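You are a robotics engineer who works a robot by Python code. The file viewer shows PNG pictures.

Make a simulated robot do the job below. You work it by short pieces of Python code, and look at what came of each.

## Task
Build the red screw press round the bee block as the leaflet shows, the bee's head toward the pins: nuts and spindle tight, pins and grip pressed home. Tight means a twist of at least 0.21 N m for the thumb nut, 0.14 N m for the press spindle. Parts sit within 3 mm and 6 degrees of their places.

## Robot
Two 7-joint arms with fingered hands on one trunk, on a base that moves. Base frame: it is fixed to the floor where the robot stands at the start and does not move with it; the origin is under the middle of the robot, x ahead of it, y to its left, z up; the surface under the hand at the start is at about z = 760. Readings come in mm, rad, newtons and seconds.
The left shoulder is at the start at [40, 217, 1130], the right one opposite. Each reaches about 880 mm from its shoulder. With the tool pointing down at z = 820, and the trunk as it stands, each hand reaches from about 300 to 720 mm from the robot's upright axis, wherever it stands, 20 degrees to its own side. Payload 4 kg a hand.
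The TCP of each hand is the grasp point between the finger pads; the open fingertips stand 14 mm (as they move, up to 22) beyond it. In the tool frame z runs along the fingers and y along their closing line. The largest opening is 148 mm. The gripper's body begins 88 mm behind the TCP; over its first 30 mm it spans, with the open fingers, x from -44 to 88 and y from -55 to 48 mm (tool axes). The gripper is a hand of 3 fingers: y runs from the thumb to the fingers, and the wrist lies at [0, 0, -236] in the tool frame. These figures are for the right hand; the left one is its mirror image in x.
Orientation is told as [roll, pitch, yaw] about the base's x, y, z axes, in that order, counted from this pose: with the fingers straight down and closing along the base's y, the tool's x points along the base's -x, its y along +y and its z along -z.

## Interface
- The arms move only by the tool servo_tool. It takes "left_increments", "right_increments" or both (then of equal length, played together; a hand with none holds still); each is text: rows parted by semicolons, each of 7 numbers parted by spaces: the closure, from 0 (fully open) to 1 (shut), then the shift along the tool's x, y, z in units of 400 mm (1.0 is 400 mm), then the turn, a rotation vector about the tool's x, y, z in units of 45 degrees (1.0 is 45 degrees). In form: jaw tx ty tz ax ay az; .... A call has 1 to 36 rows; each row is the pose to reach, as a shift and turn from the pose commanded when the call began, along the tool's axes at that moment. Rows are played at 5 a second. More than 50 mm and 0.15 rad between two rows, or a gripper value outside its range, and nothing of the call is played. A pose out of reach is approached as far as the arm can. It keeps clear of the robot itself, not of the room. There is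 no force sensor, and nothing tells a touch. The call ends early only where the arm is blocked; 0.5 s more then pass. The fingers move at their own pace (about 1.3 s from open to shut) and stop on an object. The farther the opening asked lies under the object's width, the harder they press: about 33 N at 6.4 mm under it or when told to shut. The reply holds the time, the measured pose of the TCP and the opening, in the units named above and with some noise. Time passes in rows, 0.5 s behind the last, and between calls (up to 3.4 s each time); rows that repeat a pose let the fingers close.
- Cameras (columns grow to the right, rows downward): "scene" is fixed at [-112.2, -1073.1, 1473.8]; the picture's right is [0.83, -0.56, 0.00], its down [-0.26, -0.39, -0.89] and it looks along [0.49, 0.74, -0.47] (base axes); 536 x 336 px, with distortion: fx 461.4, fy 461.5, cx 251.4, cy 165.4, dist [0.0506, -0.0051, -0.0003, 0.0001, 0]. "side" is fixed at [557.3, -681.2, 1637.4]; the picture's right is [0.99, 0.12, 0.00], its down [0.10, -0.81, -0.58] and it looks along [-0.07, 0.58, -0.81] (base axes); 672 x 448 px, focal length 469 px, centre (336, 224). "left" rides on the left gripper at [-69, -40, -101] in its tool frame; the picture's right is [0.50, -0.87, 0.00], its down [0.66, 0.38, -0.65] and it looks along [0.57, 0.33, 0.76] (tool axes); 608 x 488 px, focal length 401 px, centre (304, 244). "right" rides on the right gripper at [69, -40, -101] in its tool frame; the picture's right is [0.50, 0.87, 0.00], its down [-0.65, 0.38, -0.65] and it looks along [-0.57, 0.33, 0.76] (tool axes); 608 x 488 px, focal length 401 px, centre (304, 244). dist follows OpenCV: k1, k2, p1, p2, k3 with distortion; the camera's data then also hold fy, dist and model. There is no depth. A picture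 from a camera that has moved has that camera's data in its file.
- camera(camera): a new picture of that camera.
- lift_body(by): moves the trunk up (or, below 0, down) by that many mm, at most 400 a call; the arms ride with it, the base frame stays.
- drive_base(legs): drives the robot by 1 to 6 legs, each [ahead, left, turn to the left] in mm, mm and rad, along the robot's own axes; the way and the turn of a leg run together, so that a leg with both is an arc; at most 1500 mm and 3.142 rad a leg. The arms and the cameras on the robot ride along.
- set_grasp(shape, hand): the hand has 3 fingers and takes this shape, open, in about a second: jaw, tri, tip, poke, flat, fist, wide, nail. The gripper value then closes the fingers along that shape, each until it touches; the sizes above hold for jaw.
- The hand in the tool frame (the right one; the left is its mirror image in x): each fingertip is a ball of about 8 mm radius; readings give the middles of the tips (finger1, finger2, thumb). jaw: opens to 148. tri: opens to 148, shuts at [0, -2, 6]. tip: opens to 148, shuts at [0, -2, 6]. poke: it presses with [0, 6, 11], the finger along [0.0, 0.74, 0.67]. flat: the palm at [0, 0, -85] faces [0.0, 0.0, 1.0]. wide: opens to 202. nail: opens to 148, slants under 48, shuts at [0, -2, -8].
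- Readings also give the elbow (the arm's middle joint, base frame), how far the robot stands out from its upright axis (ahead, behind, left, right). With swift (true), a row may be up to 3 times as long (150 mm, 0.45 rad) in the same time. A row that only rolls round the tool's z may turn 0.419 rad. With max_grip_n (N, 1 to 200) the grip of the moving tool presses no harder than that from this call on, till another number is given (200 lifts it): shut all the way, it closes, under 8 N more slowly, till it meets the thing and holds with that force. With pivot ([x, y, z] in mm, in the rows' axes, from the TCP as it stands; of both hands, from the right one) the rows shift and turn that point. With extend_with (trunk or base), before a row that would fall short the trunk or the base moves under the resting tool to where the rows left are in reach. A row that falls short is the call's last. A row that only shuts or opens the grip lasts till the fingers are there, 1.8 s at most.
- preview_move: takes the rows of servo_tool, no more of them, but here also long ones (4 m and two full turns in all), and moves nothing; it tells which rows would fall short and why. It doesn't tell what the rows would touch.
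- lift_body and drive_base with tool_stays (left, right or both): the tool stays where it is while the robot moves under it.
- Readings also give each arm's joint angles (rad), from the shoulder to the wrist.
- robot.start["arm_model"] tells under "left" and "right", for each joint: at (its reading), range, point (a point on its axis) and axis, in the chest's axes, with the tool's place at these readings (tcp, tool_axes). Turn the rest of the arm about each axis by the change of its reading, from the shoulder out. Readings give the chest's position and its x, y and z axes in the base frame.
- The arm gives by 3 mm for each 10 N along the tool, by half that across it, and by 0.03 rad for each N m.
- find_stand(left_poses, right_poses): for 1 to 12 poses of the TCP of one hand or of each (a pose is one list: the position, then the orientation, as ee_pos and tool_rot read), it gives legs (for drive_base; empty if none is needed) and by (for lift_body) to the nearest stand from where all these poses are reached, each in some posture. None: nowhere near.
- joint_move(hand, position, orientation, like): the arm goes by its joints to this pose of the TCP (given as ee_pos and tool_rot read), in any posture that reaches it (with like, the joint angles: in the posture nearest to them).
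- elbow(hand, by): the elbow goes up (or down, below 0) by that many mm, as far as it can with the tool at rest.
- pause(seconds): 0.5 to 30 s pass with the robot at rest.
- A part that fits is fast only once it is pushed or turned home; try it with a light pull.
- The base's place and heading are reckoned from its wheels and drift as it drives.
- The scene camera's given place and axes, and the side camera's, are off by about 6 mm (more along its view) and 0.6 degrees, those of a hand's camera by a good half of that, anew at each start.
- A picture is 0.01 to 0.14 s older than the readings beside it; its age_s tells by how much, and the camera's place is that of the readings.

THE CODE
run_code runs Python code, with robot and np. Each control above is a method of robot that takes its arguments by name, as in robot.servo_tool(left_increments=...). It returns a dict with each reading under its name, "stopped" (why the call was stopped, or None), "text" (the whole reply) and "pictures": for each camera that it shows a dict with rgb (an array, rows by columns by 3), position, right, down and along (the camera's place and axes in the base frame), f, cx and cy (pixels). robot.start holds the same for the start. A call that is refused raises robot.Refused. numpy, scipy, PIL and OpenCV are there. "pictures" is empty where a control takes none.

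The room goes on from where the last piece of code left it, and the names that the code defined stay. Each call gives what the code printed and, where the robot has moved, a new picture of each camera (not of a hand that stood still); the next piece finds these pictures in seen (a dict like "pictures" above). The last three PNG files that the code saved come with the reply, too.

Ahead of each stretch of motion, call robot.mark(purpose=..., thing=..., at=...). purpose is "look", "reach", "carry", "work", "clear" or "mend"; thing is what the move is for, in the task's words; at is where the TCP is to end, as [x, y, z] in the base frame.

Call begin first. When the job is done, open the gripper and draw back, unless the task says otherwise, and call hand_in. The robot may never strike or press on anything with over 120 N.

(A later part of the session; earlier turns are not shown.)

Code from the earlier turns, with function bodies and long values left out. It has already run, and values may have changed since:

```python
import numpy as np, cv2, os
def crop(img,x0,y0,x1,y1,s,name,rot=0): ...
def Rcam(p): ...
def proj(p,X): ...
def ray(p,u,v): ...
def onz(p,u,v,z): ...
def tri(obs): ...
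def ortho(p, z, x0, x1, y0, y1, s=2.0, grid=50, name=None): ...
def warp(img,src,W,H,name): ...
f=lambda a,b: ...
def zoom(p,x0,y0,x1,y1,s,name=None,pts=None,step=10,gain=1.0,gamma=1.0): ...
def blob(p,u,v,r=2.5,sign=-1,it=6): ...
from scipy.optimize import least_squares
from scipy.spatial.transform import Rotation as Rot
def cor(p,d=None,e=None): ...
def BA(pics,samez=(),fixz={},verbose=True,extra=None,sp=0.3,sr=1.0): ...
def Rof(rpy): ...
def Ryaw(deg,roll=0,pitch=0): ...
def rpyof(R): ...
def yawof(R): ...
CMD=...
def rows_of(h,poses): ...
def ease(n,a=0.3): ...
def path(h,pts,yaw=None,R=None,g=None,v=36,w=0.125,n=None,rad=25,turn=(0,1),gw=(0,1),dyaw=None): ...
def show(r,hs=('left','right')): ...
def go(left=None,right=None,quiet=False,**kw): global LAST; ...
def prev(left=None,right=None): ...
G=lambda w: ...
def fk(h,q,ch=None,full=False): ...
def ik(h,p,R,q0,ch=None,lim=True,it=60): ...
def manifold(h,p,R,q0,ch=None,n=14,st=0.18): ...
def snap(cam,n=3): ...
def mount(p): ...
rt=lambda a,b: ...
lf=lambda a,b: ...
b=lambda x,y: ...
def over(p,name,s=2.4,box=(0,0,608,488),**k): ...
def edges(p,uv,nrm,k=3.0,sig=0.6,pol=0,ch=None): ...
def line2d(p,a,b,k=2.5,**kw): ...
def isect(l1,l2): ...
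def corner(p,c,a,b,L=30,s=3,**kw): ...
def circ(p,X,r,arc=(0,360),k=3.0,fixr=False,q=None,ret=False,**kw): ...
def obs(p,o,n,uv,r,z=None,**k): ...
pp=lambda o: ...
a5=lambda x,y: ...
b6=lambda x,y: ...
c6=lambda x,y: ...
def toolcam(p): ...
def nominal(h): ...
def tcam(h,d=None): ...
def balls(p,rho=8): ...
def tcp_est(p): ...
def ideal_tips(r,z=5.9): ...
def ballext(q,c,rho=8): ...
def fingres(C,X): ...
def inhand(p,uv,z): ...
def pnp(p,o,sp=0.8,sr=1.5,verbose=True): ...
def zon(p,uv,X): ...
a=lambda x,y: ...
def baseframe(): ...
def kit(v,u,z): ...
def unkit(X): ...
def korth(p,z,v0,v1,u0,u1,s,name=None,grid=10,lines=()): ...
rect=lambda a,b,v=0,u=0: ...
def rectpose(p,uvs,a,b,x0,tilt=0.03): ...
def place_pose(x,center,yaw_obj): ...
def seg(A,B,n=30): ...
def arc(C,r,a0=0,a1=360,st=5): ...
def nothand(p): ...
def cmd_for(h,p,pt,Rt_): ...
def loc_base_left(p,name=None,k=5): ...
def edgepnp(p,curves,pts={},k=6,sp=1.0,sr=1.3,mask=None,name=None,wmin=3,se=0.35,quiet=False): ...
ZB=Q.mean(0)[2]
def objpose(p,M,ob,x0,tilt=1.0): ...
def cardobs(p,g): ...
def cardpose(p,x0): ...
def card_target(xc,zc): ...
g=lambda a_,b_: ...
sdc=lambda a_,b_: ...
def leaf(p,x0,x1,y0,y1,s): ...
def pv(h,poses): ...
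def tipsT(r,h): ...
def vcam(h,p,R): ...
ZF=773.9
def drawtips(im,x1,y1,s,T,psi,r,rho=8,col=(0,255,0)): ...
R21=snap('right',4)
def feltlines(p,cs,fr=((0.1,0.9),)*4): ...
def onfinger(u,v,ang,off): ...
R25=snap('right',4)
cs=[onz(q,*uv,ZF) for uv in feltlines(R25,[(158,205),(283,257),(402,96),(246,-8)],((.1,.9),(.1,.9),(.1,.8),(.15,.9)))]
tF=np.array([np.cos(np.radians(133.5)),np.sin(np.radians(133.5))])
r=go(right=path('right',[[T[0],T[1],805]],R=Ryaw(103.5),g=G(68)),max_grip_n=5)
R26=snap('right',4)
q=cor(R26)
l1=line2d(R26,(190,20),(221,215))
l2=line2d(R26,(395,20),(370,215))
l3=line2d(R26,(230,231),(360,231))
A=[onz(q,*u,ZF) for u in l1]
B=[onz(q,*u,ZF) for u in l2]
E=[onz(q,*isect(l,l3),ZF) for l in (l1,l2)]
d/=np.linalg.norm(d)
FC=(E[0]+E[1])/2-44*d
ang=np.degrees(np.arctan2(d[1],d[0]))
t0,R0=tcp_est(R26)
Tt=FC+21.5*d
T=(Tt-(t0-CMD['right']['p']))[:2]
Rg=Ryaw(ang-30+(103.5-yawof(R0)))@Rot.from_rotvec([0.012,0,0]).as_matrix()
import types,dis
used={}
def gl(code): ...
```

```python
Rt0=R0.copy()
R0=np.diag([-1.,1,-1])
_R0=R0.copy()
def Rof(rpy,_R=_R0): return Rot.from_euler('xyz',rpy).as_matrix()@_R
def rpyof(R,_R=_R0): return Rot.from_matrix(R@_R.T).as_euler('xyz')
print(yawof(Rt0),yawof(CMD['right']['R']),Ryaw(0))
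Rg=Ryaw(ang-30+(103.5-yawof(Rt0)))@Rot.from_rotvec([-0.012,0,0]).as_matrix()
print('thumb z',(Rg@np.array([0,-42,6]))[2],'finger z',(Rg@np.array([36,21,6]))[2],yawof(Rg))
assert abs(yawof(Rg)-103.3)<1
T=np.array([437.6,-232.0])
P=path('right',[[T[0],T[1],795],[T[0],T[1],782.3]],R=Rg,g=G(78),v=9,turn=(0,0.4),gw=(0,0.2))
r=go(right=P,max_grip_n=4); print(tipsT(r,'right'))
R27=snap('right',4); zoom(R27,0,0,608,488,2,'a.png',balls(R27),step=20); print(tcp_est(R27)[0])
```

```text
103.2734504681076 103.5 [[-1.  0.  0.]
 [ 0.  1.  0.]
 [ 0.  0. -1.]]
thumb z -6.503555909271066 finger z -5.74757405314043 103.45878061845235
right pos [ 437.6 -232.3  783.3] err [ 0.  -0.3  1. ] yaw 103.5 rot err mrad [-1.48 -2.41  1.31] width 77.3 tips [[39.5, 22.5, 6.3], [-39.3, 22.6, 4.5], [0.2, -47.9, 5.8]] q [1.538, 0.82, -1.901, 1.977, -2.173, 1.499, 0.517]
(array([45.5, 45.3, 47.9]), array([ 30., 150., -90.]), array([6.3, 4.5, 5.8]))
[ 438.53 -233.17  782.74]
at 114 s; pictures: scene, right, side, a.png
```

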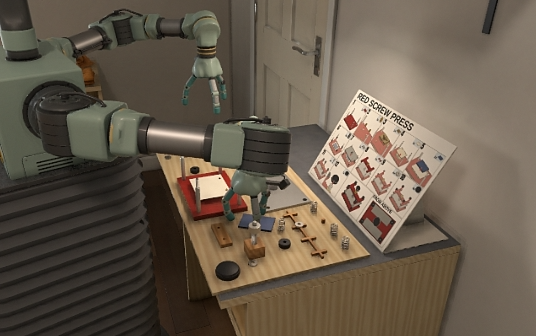

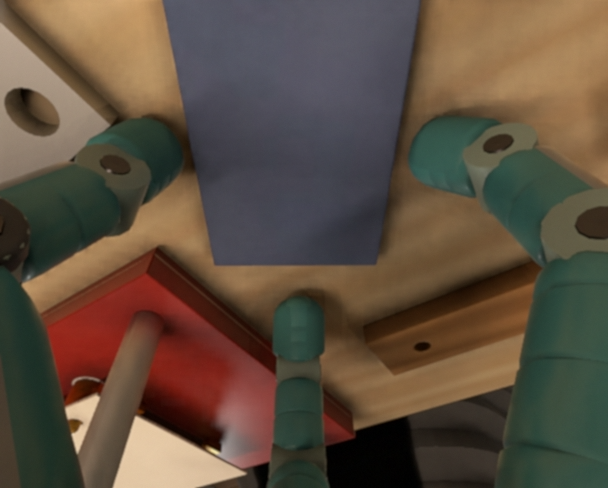

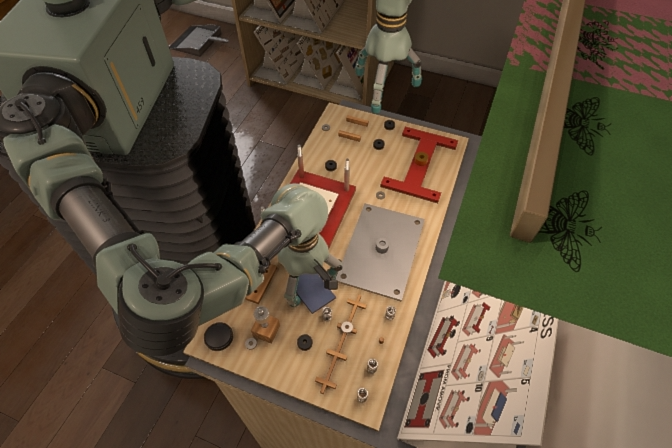

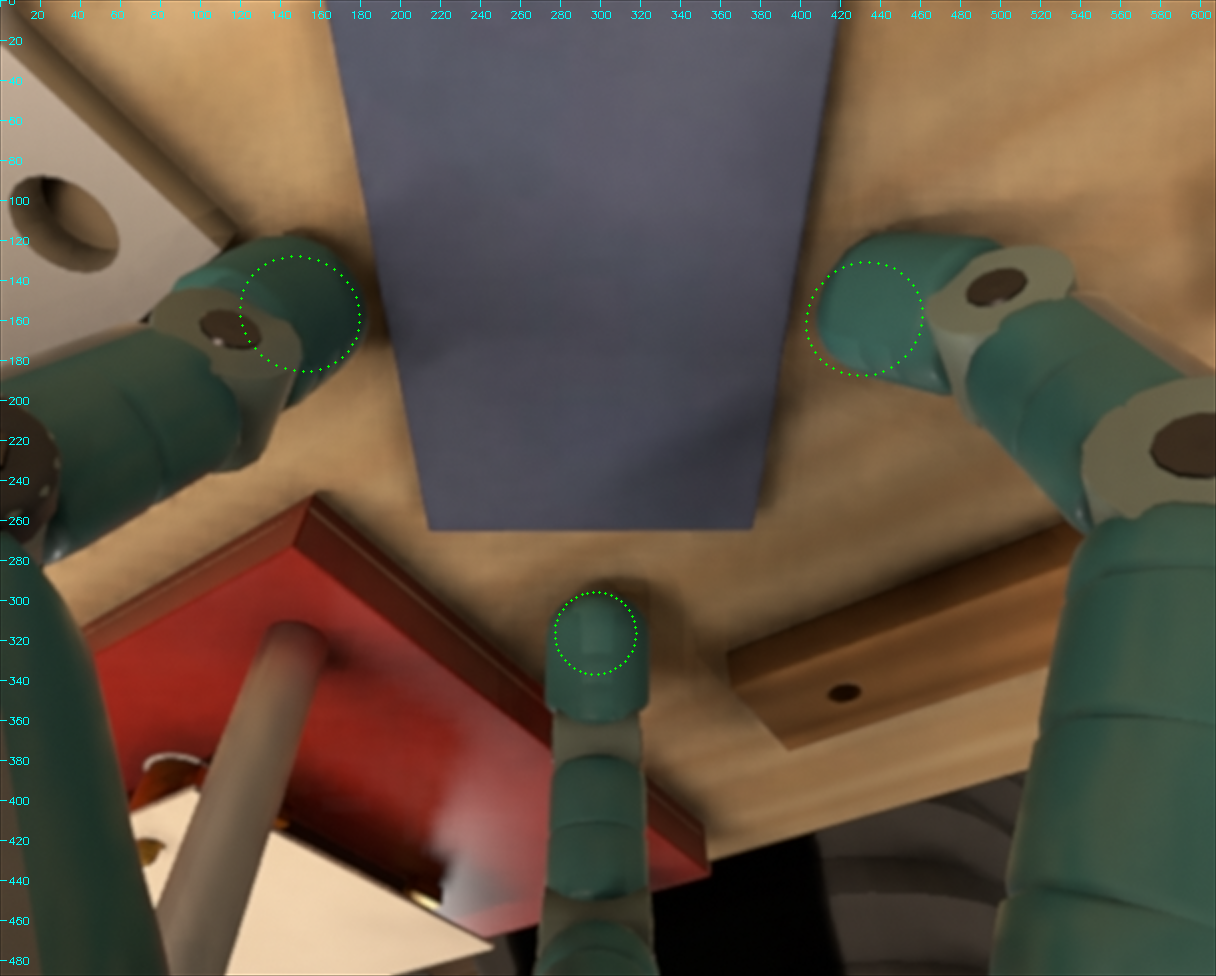

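```python
c=CMD['right']; pz=c['p']+[0,0,-1.0]
r=go(right=[(pz,c['R'],G(74)),(pz,c['R'],G(58)),(pz,c['R'],G(58))],max_grip_n=4); print(tipsT(r,'right'))
R28=snap('right',4); zoom(R28,0,0,608,488,2,'a.png',balls(R28),step=20); print(tcp_est(R28)[0])
```

```text
right pos [ 439.5 -232.3  782.4] err [ 1.9 -0.3  1.1] yaw 103.4 rot err mrad [-1.02 -4.36 -0.69] width 70.3 tips [[35.5, 20.8, 5.1], [-31.4, 17.9, 4.3], [-0.1, -41.9, 4.6]] q [1.536, 0.819, -1.901, 1.974, -2.173, 1.497, 0.515]
(array([41.1, 36.1, 41.9]), array([ 30., 150., -90.]), array([5.1, 4.3, 4.6]))
[ 440.06 -234.11  783.2 ]
at 115 s; pictures: scene, right, side, a.png
```

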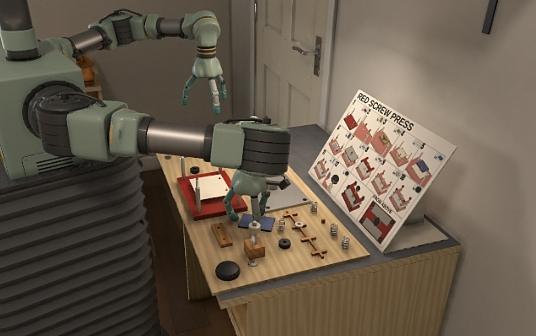

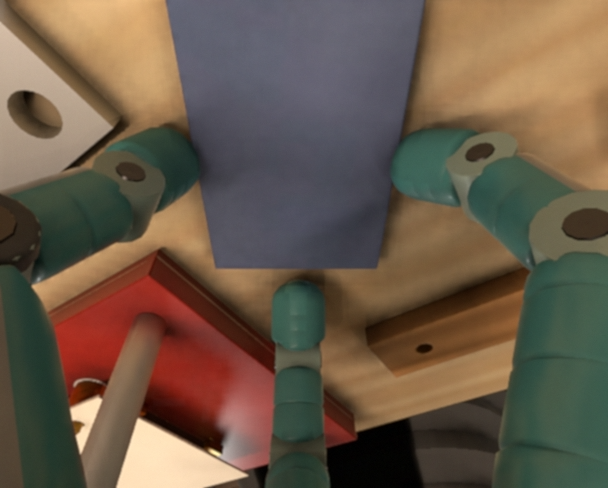

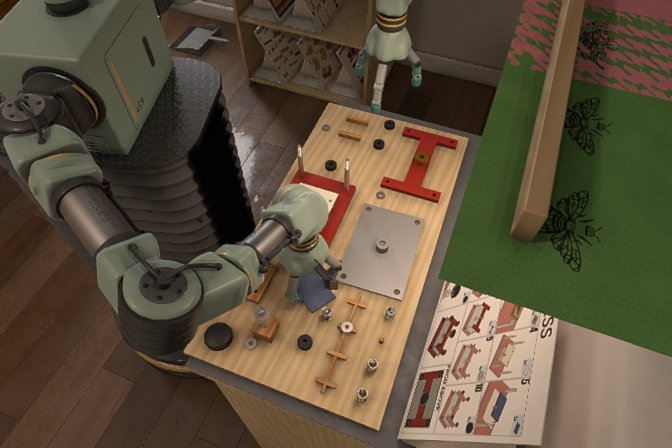

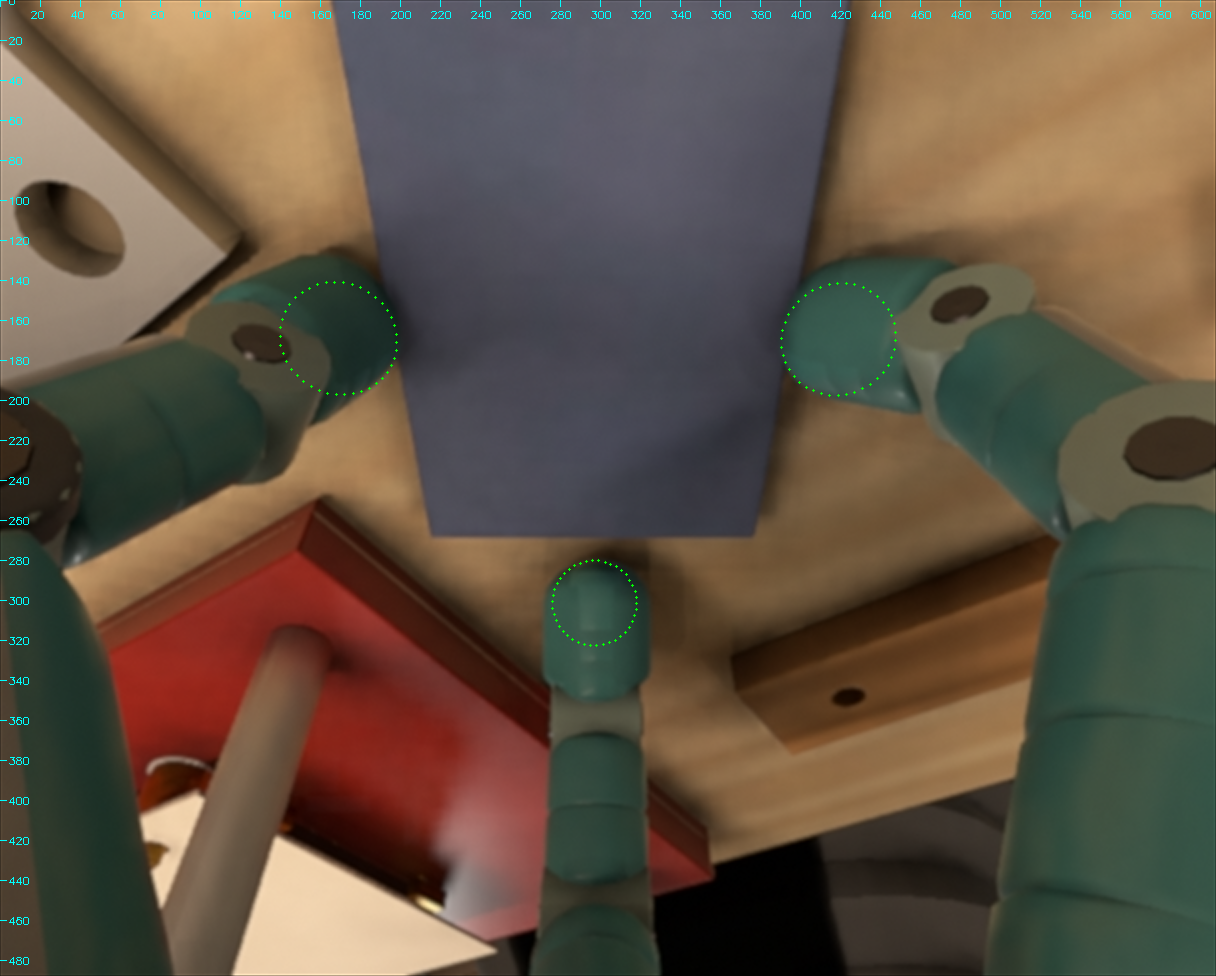

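```python
c=CMD['right']
robot.mark(purpose='carry',thing='felt',at=np.round(kit(-8,21,815)).tolist())
r=go(right=path('right',[c['p']+[0,0,16]],v=6),max_grip_n=4); print(tipsT(r,'right'))
R29=snap('right',4); zoom(R29,0,0,608,488,2,'a.png',balls(R29),step=20); print(tcp_est(R29)[0])
```

```text
right pos [ 437.9 -233.1  797.8] err [ 0.3 -1.1  0.5] yaw 103.6 rot err mrad [3.42 2.88 3.31] width 70.3 tips [[34.3, 19.5, 4.8], [-31.4, 17.9, 4.3], [0.2, -41.1, 5.1]] q [1.578, 0.822, -1.913, 1.988, -2.136, 1.506, 0.508]
(array([39.5, 36.1, 41.1]), array([ 30., 150., -90.]), array([4.8, 4.3, 5.1]))
[ 438.25 -234.35  797.97]
at 117 s; pictures: scene, right, side, a.png
```

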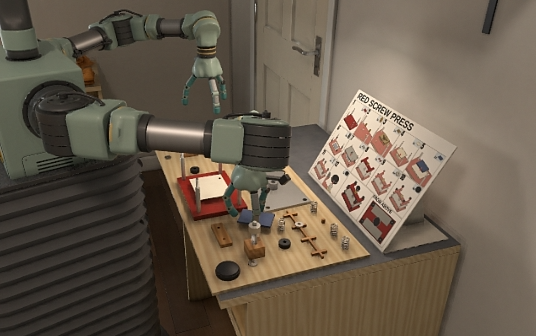

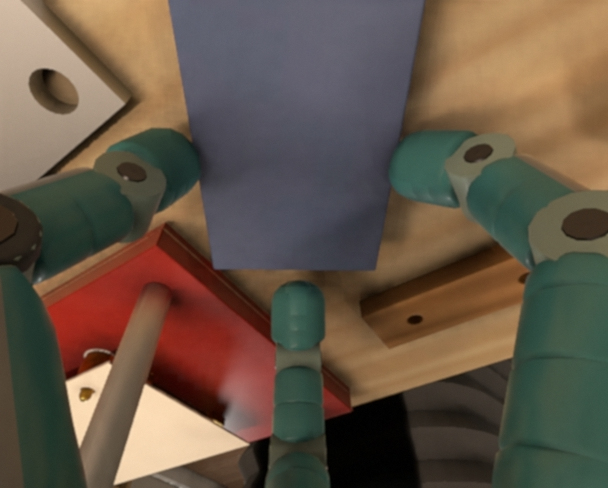

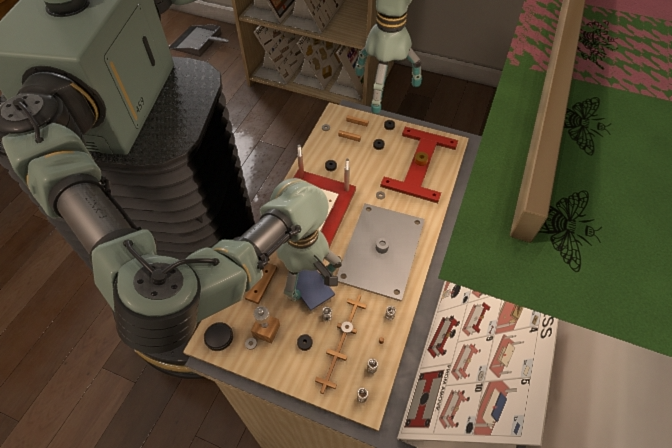

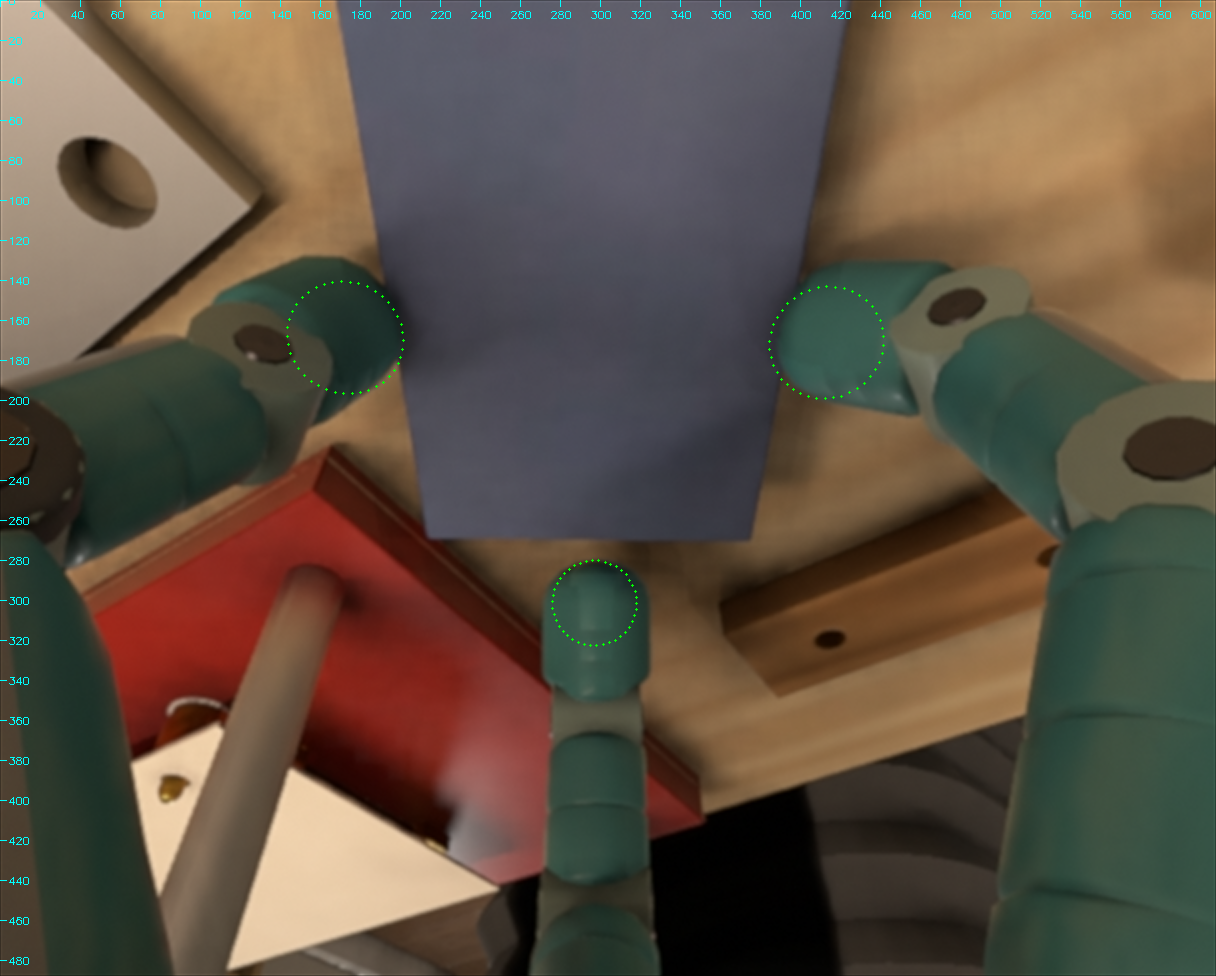

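```python
R30=snap('right',4)
def feltpose(p):
    tc=tcam('right')
    l1=line2d(p,(172,15),(187,100),k=4); l1b=line2d(p,(203,195),(212,255),k=4); l2=line2d(p,(419,15),(405,100),k=4); l2b=line2d(p,(389,200),(378,255),k=4); l3=line2d(p,(225,269),(365,269),k=5)
    Ls=[(l1,0),(l1b,0),(l2,1),(l2b,1),(l3,2)]
    def f(x):
        Rm=Rot.from_euler('zyx',x[3:]); res=[]
        for l,k in Ls:
            a_,b_={0:([-44,30,0],[44,30,0]),1:([-44,-30,0],[44,-30,0]),2:([44,-30,0],[44,30,0])}[k]
            uv=proj(tc,Rm.apply(np.array([a_,b_],float))+x[:3]); dd=uv[1]-uv[0]; nn=np.array([-dd[1],dd[0]])/np.linalg.norm(dd)
            res+=[(np.array(u)-uv[0])@nn/0.25 for u in l]
        return np.r_[res,x[4]/0.3,x[5]/0.015]
    s_=least_squares(f,[18,-10,9,np.radians(150),0,0]); return s_.x,np.round(s_.fun,1)
for n in ('R28','R29','R30'):
    x,res=feltpose(globals()[n]); print(n,x[:3],np.degrees(x[3:]),res)
zoom(R30,0,0,608,488,1.5,'a.png',step=20)
```

```text
R28 [17.17 -9.96  9.94] [150.6   -0.42   0.32] [-0.   0.1  0.  -0.1 -0.1 -0.2  0.9 -0.6 -0.1  0.1 -0.   0.4]
R29 [ 17.06 -10.01  10.25] [150.97  -1.24  -0.58] [-0.2  0.1  0.5 -0.4 -0.2  1.  -1.6  0.8  0.1 -0.1 -0.1 -0.7]
R30 [ 17.05 -10.    10.24] [150.98  -1.25  -0.53] [-0.1  0.1  0.2 -0.2 -0.2  1.  -1.7  0.9  0.1 -0.1 -0.1 -0.6]
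at 117 s; pictures: a.png
```

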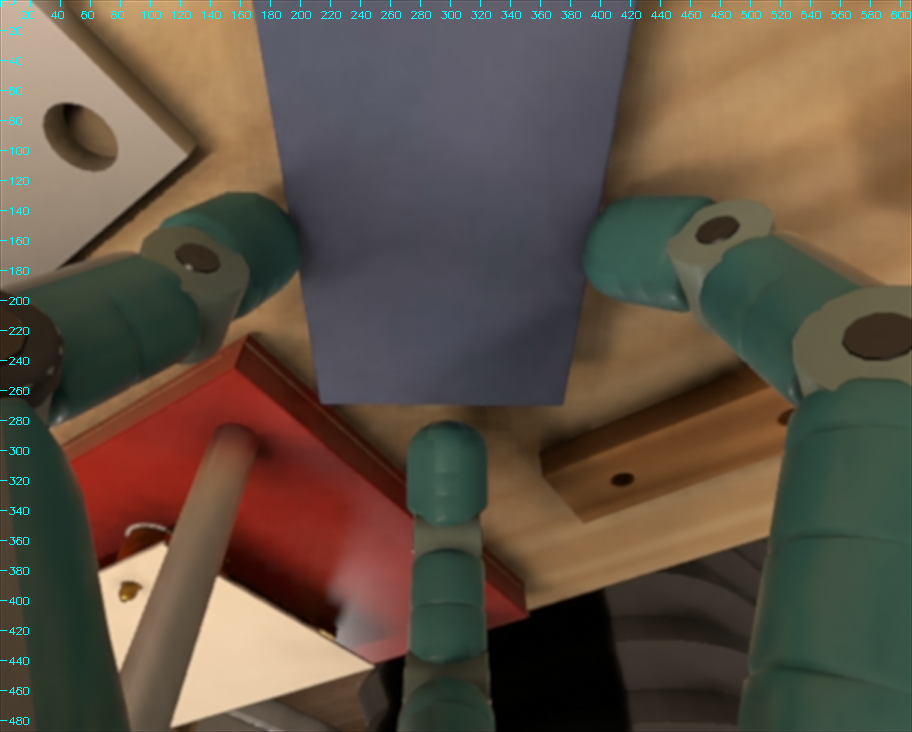

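```python
xf,_=feltpose(R30)
def tool_for(x,center,axis_deg):
    a_=np.radians(axis_deg); ex=np.array([np.cos(a_),np.sin(a_),0]); ez=np.array([0,0,-1.]); Ro=np.c_[ex,np.cross(ez,ex),ez]
    Rt_=Ro@Rot.from_euler('zyx',x[3:]).as_matrix().T
    return np.asarray(center)-Rt_@x[:3],Rt_
xf2=xf.copy(); xf2[4:]=0
pt,Rt_=tool_for(xf2,kit(-8,0,805.5),76.2); print(pt,yawof(Rt_))
c=CMD['right']
P=path('right',[[c['p'][0],c['p'][1],917],[pt[0],pt[1],917],[pt[0],pt[1],822]],R=Rt_,v=24,w=0.09,turn=(0.2,0.72),rad=18)
print(len(P)); pv('right',P)
robot.mark(purpose='carry',thing='felt',at=np.round(pt).tolist())
r=go(right=P,max_grip_n=4); print(tipsT(r,'right'))
R31=snap('right',4); L22=snap('left',4); over(R31,'a.png',2); zoom(L22,80,230,330,480,5,'b.png',step=20)
```

```text
[413.96 -42.14 815.74] 47.184438135358185
27
every row is in reach
right fingertips at the last pose, as now bent (base frame): [[376.0, -54.0, 817.0], [422.0, -6.0, 818.0], [444.0, -70.0, 817.0]]

right pos [413.6 -42.1 822. ] err [-0.36  0.04  0.  ] yaw 47.1 rot err mrad [ 2.62  5.76 -1.53] width 58.4 tips [[29.8, 17.4, -2.3], [-30.3, 16.4, -2.2], [0.1, -35.6, -1.1]] q [1.497, 0.363, -1.719, 1.96, -2.229, 1.723, 1.831]
(array([34.5, 34.5, 35.6]), array([ 30., 152., -90.]), array([-2.3, -2.2, -1.1]))
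at 124 s; pictures: scene, right, side, a.png, b.png
```

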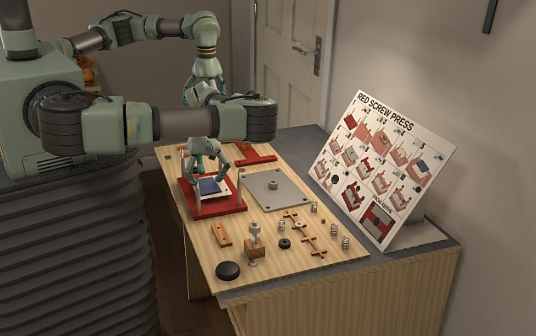

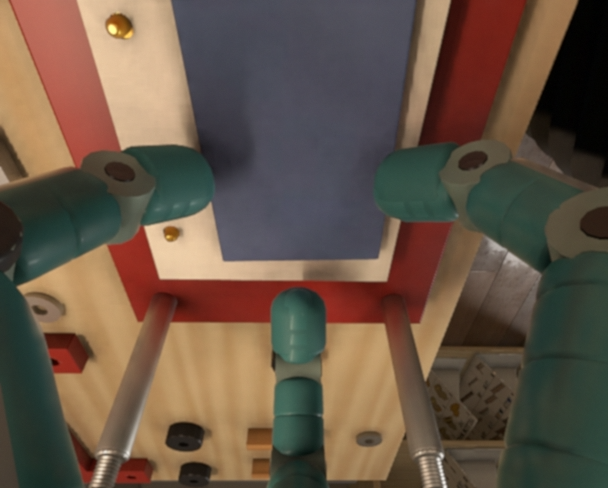

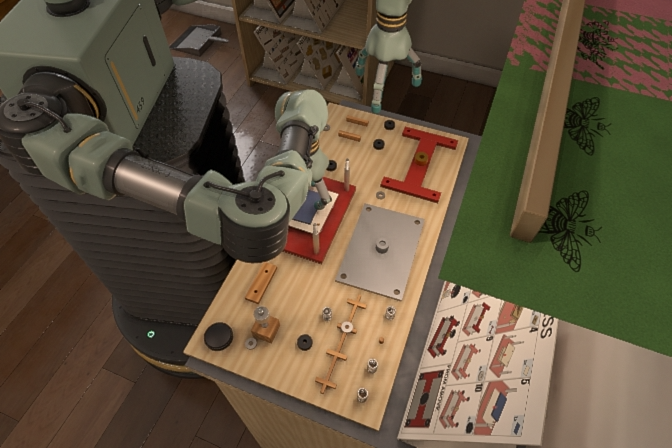

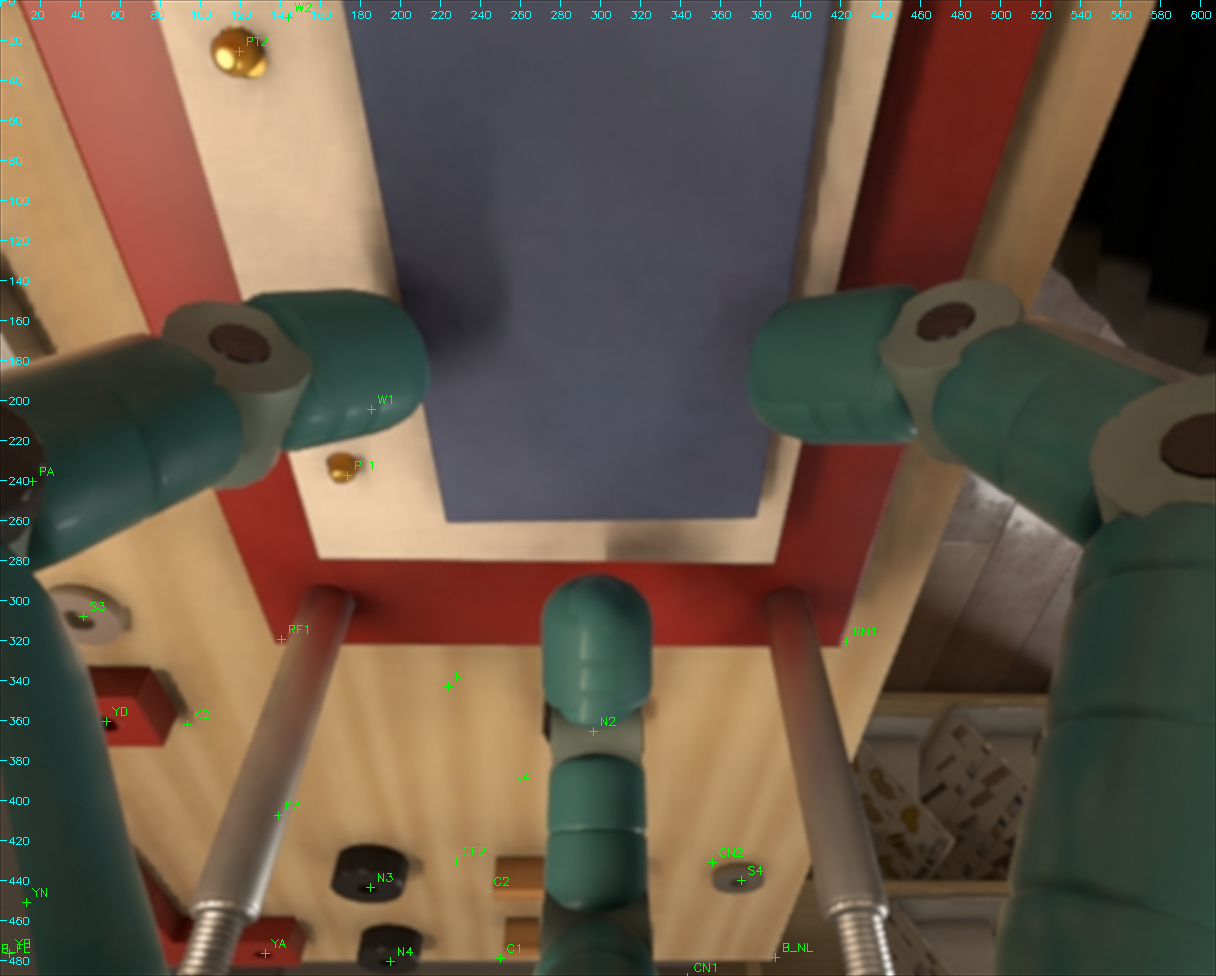

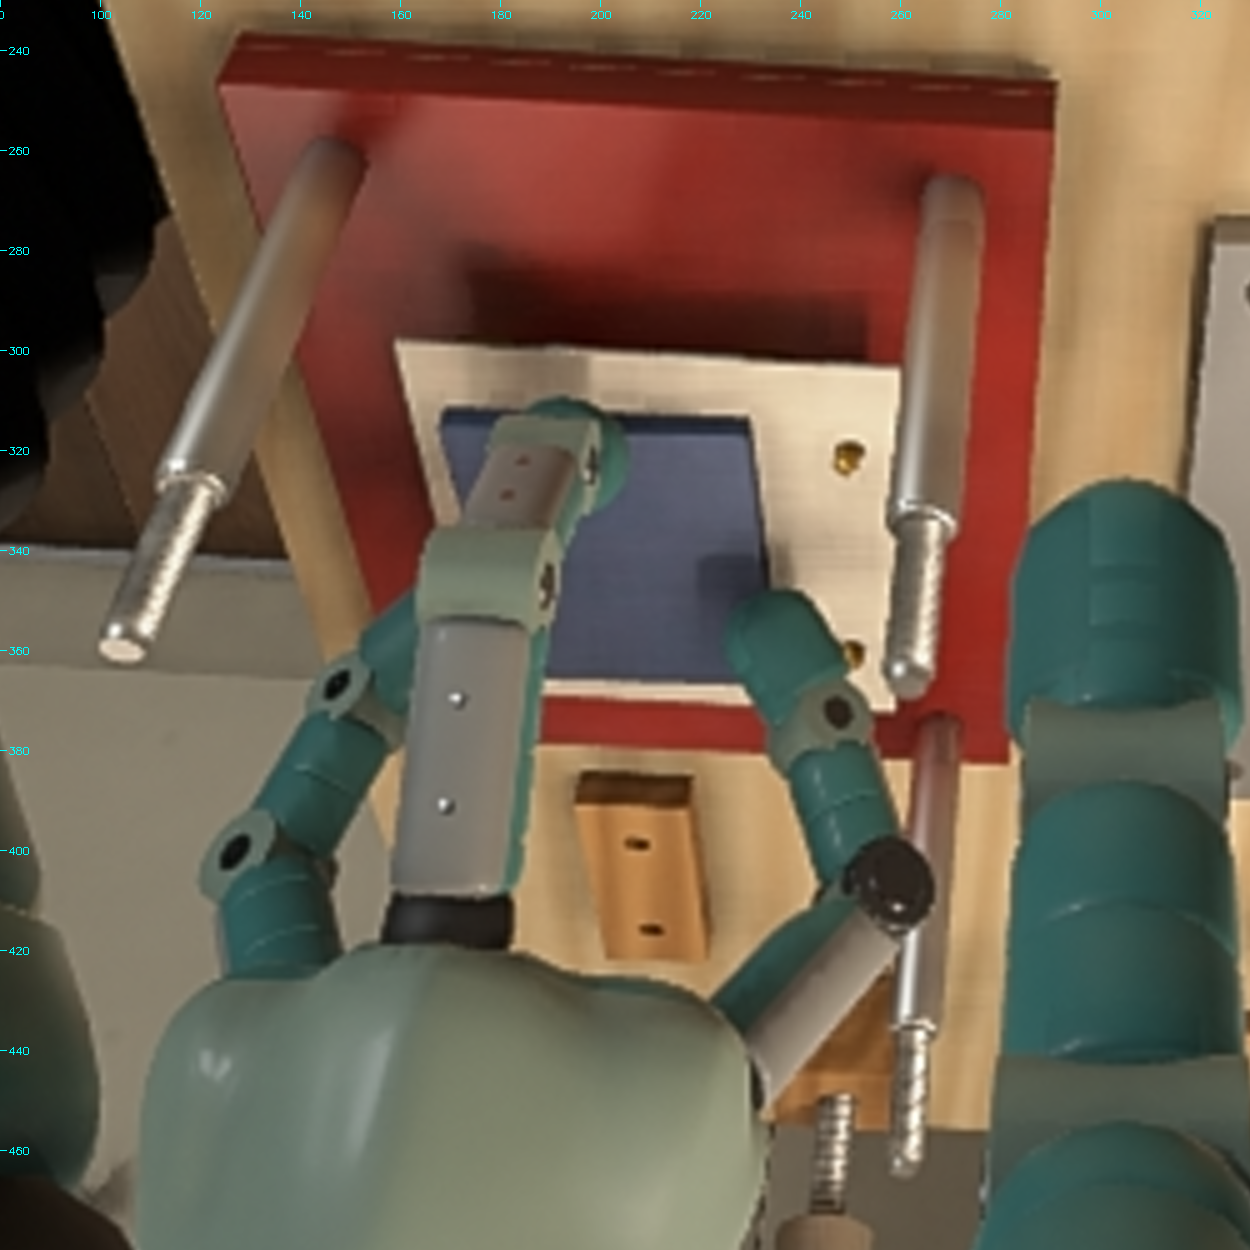

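```python
cur=[seg(kit(75,-35,ZB),kit(75,5,ZB)),seg(kit(75,70,ZB),kit(75,105,ZB)),seg(kit(-75,-35,ZB),kit(-75,5,ZB)),seg(kit(-75,70,ZB),kit(-75,105,ZB)),seg(kit(45,110,ZB),kit(15,110,ZB)),seg(kit(-45,110,ZB),kit(-28,110,ZB))]
edgepnp(R31,cur,{},k=5,mask=nothand(R31))
cur=[seg(kit(75,-100,ZB),kit(75,105,ZB)),seg(kit(-75,30,ZB),kit(-75,105,ZB)),seg(kit(70,110,ZB),kit(-70,110,ZB)),seg(kit(45,-110,ZB),kit(-20,-110,ZB))]
edgepnp(L22,cur,{'TNL':(104,359.3),'N2':blob(L22,195,203,5),'PA':blob(L22,337,287,7),'YD':blob(L22,370,217.5,7)},k=3,mask=nothand(L22))
rc=lambda v,u,a_,b_:[(v+a_,u+b_),(v+a_,u-b_),(v-a_,u-b_),(v-a_,u+b_)]
korth(R31,804.6,-60,60,-70,70,8,'a.png',lines=[rc(-8,0,30,44)])
korth(L22,804.6,-60,60,-70,70,8,'b.png',lines=[rc(-8,0,30,44)])
korth(R31,799.6,-60,60,-70,70,8,'c.png',lines=[rc(0,0,47.5,60)])
```

```text
e [ 1.4  -1.32 -0.07  1.25 -1.06  0.65] [(0, 30, 0.11), (1, 30, -0.25), (2, 29, -0.23), (3, 30, 1.2), (4, 30, -0.0), (5, 30, -0.0)] {}
e [ 0.15  0.95  0.04 -0.5   0.3   1.24] [(0, 15, -0.0), (1, 21, 0.74), (2, 30, -0.32), (3, 14, -0.14)] {'TNL': [0.4, 0.2], 'N2': [-0.4, 0.1], 'PA': [0.0, 0.1], 'YD': [0.1, 0.1]}
at 124 s; pictures: a.png, b.png, c.png
```

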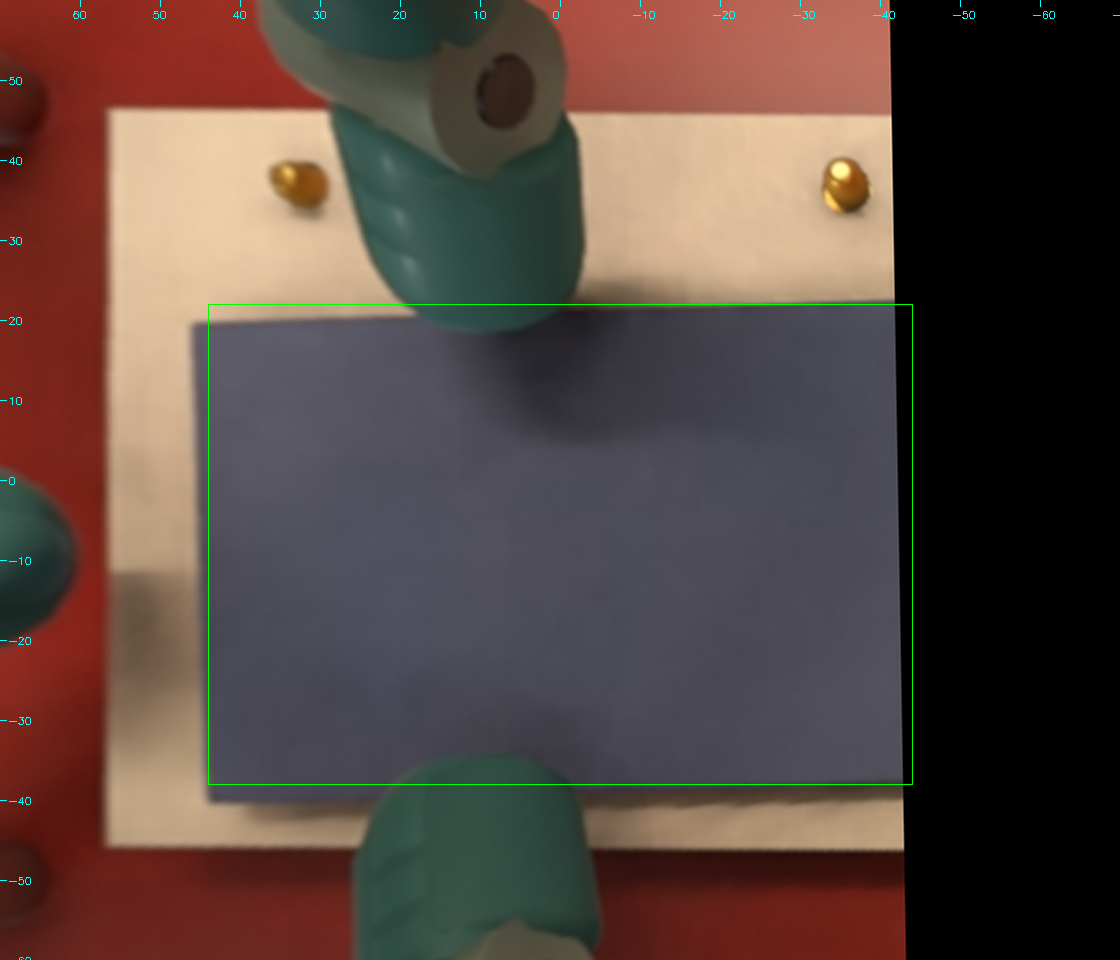

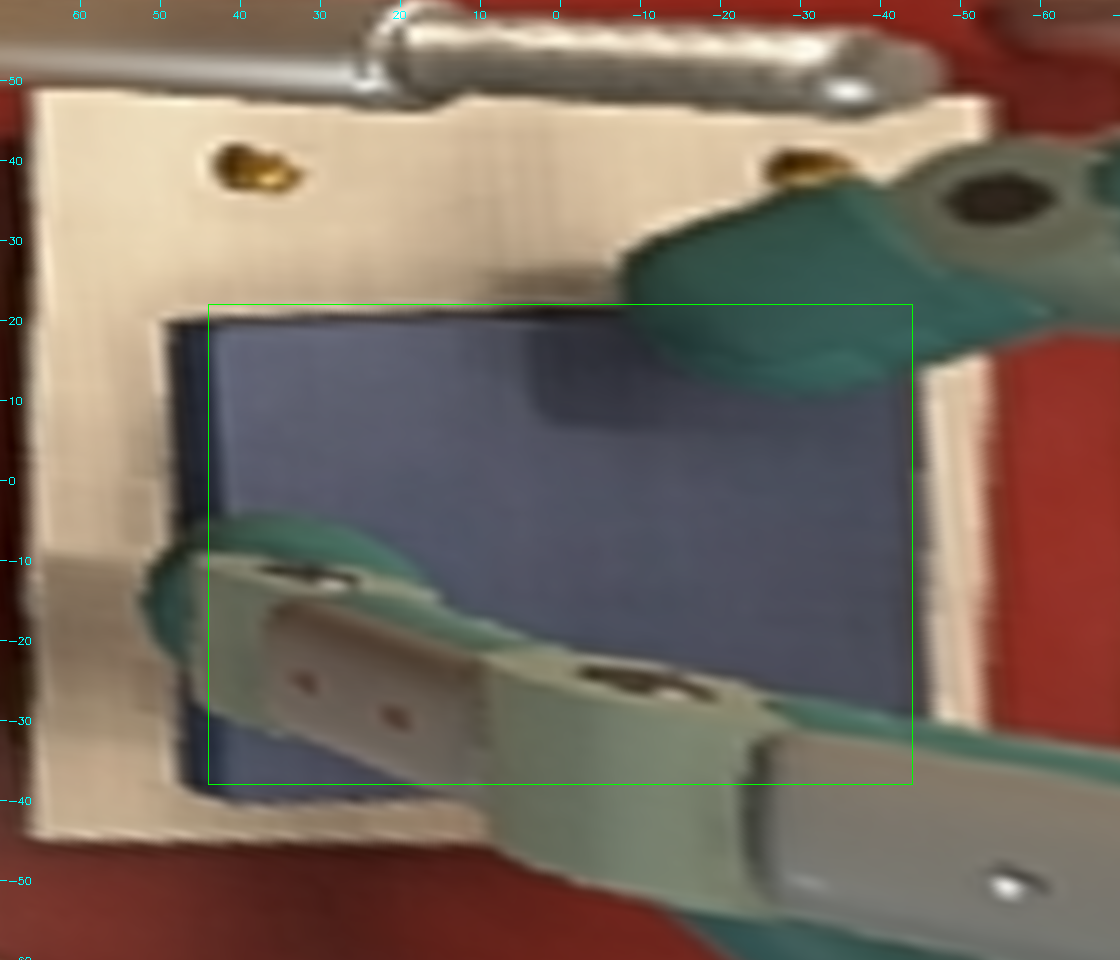

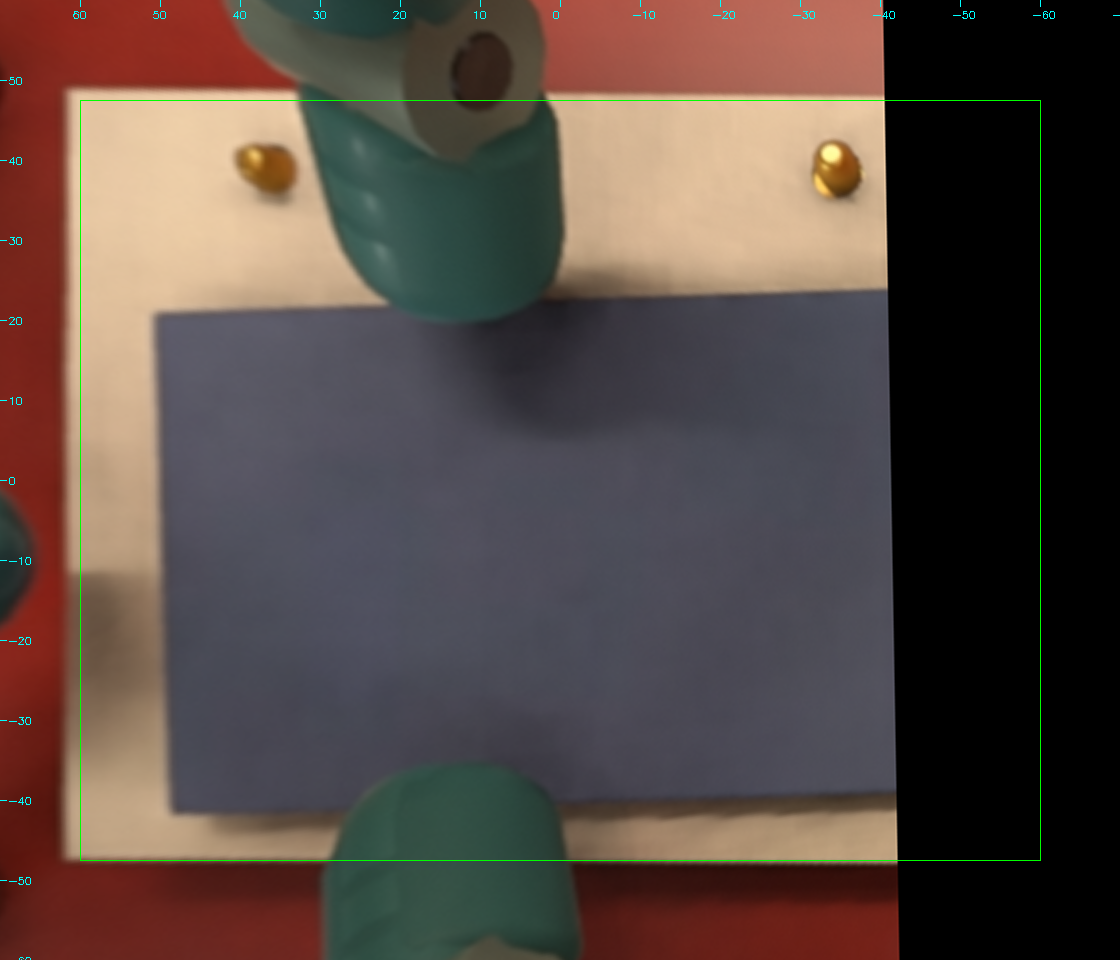

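```python
sd=snap('side',8)
for n in ('R24','R28','R21'):
    pass
zoom(R21,370,0,530,120,7,'a.png',step=10)
zoom(L22,360,380,430,480,11,'b.png',step=10)
zoom(sd,300,290,410,420,8,'c.png',step=10)
```

```text
at 124 s; pictures: a.png, b.png, c.png
```

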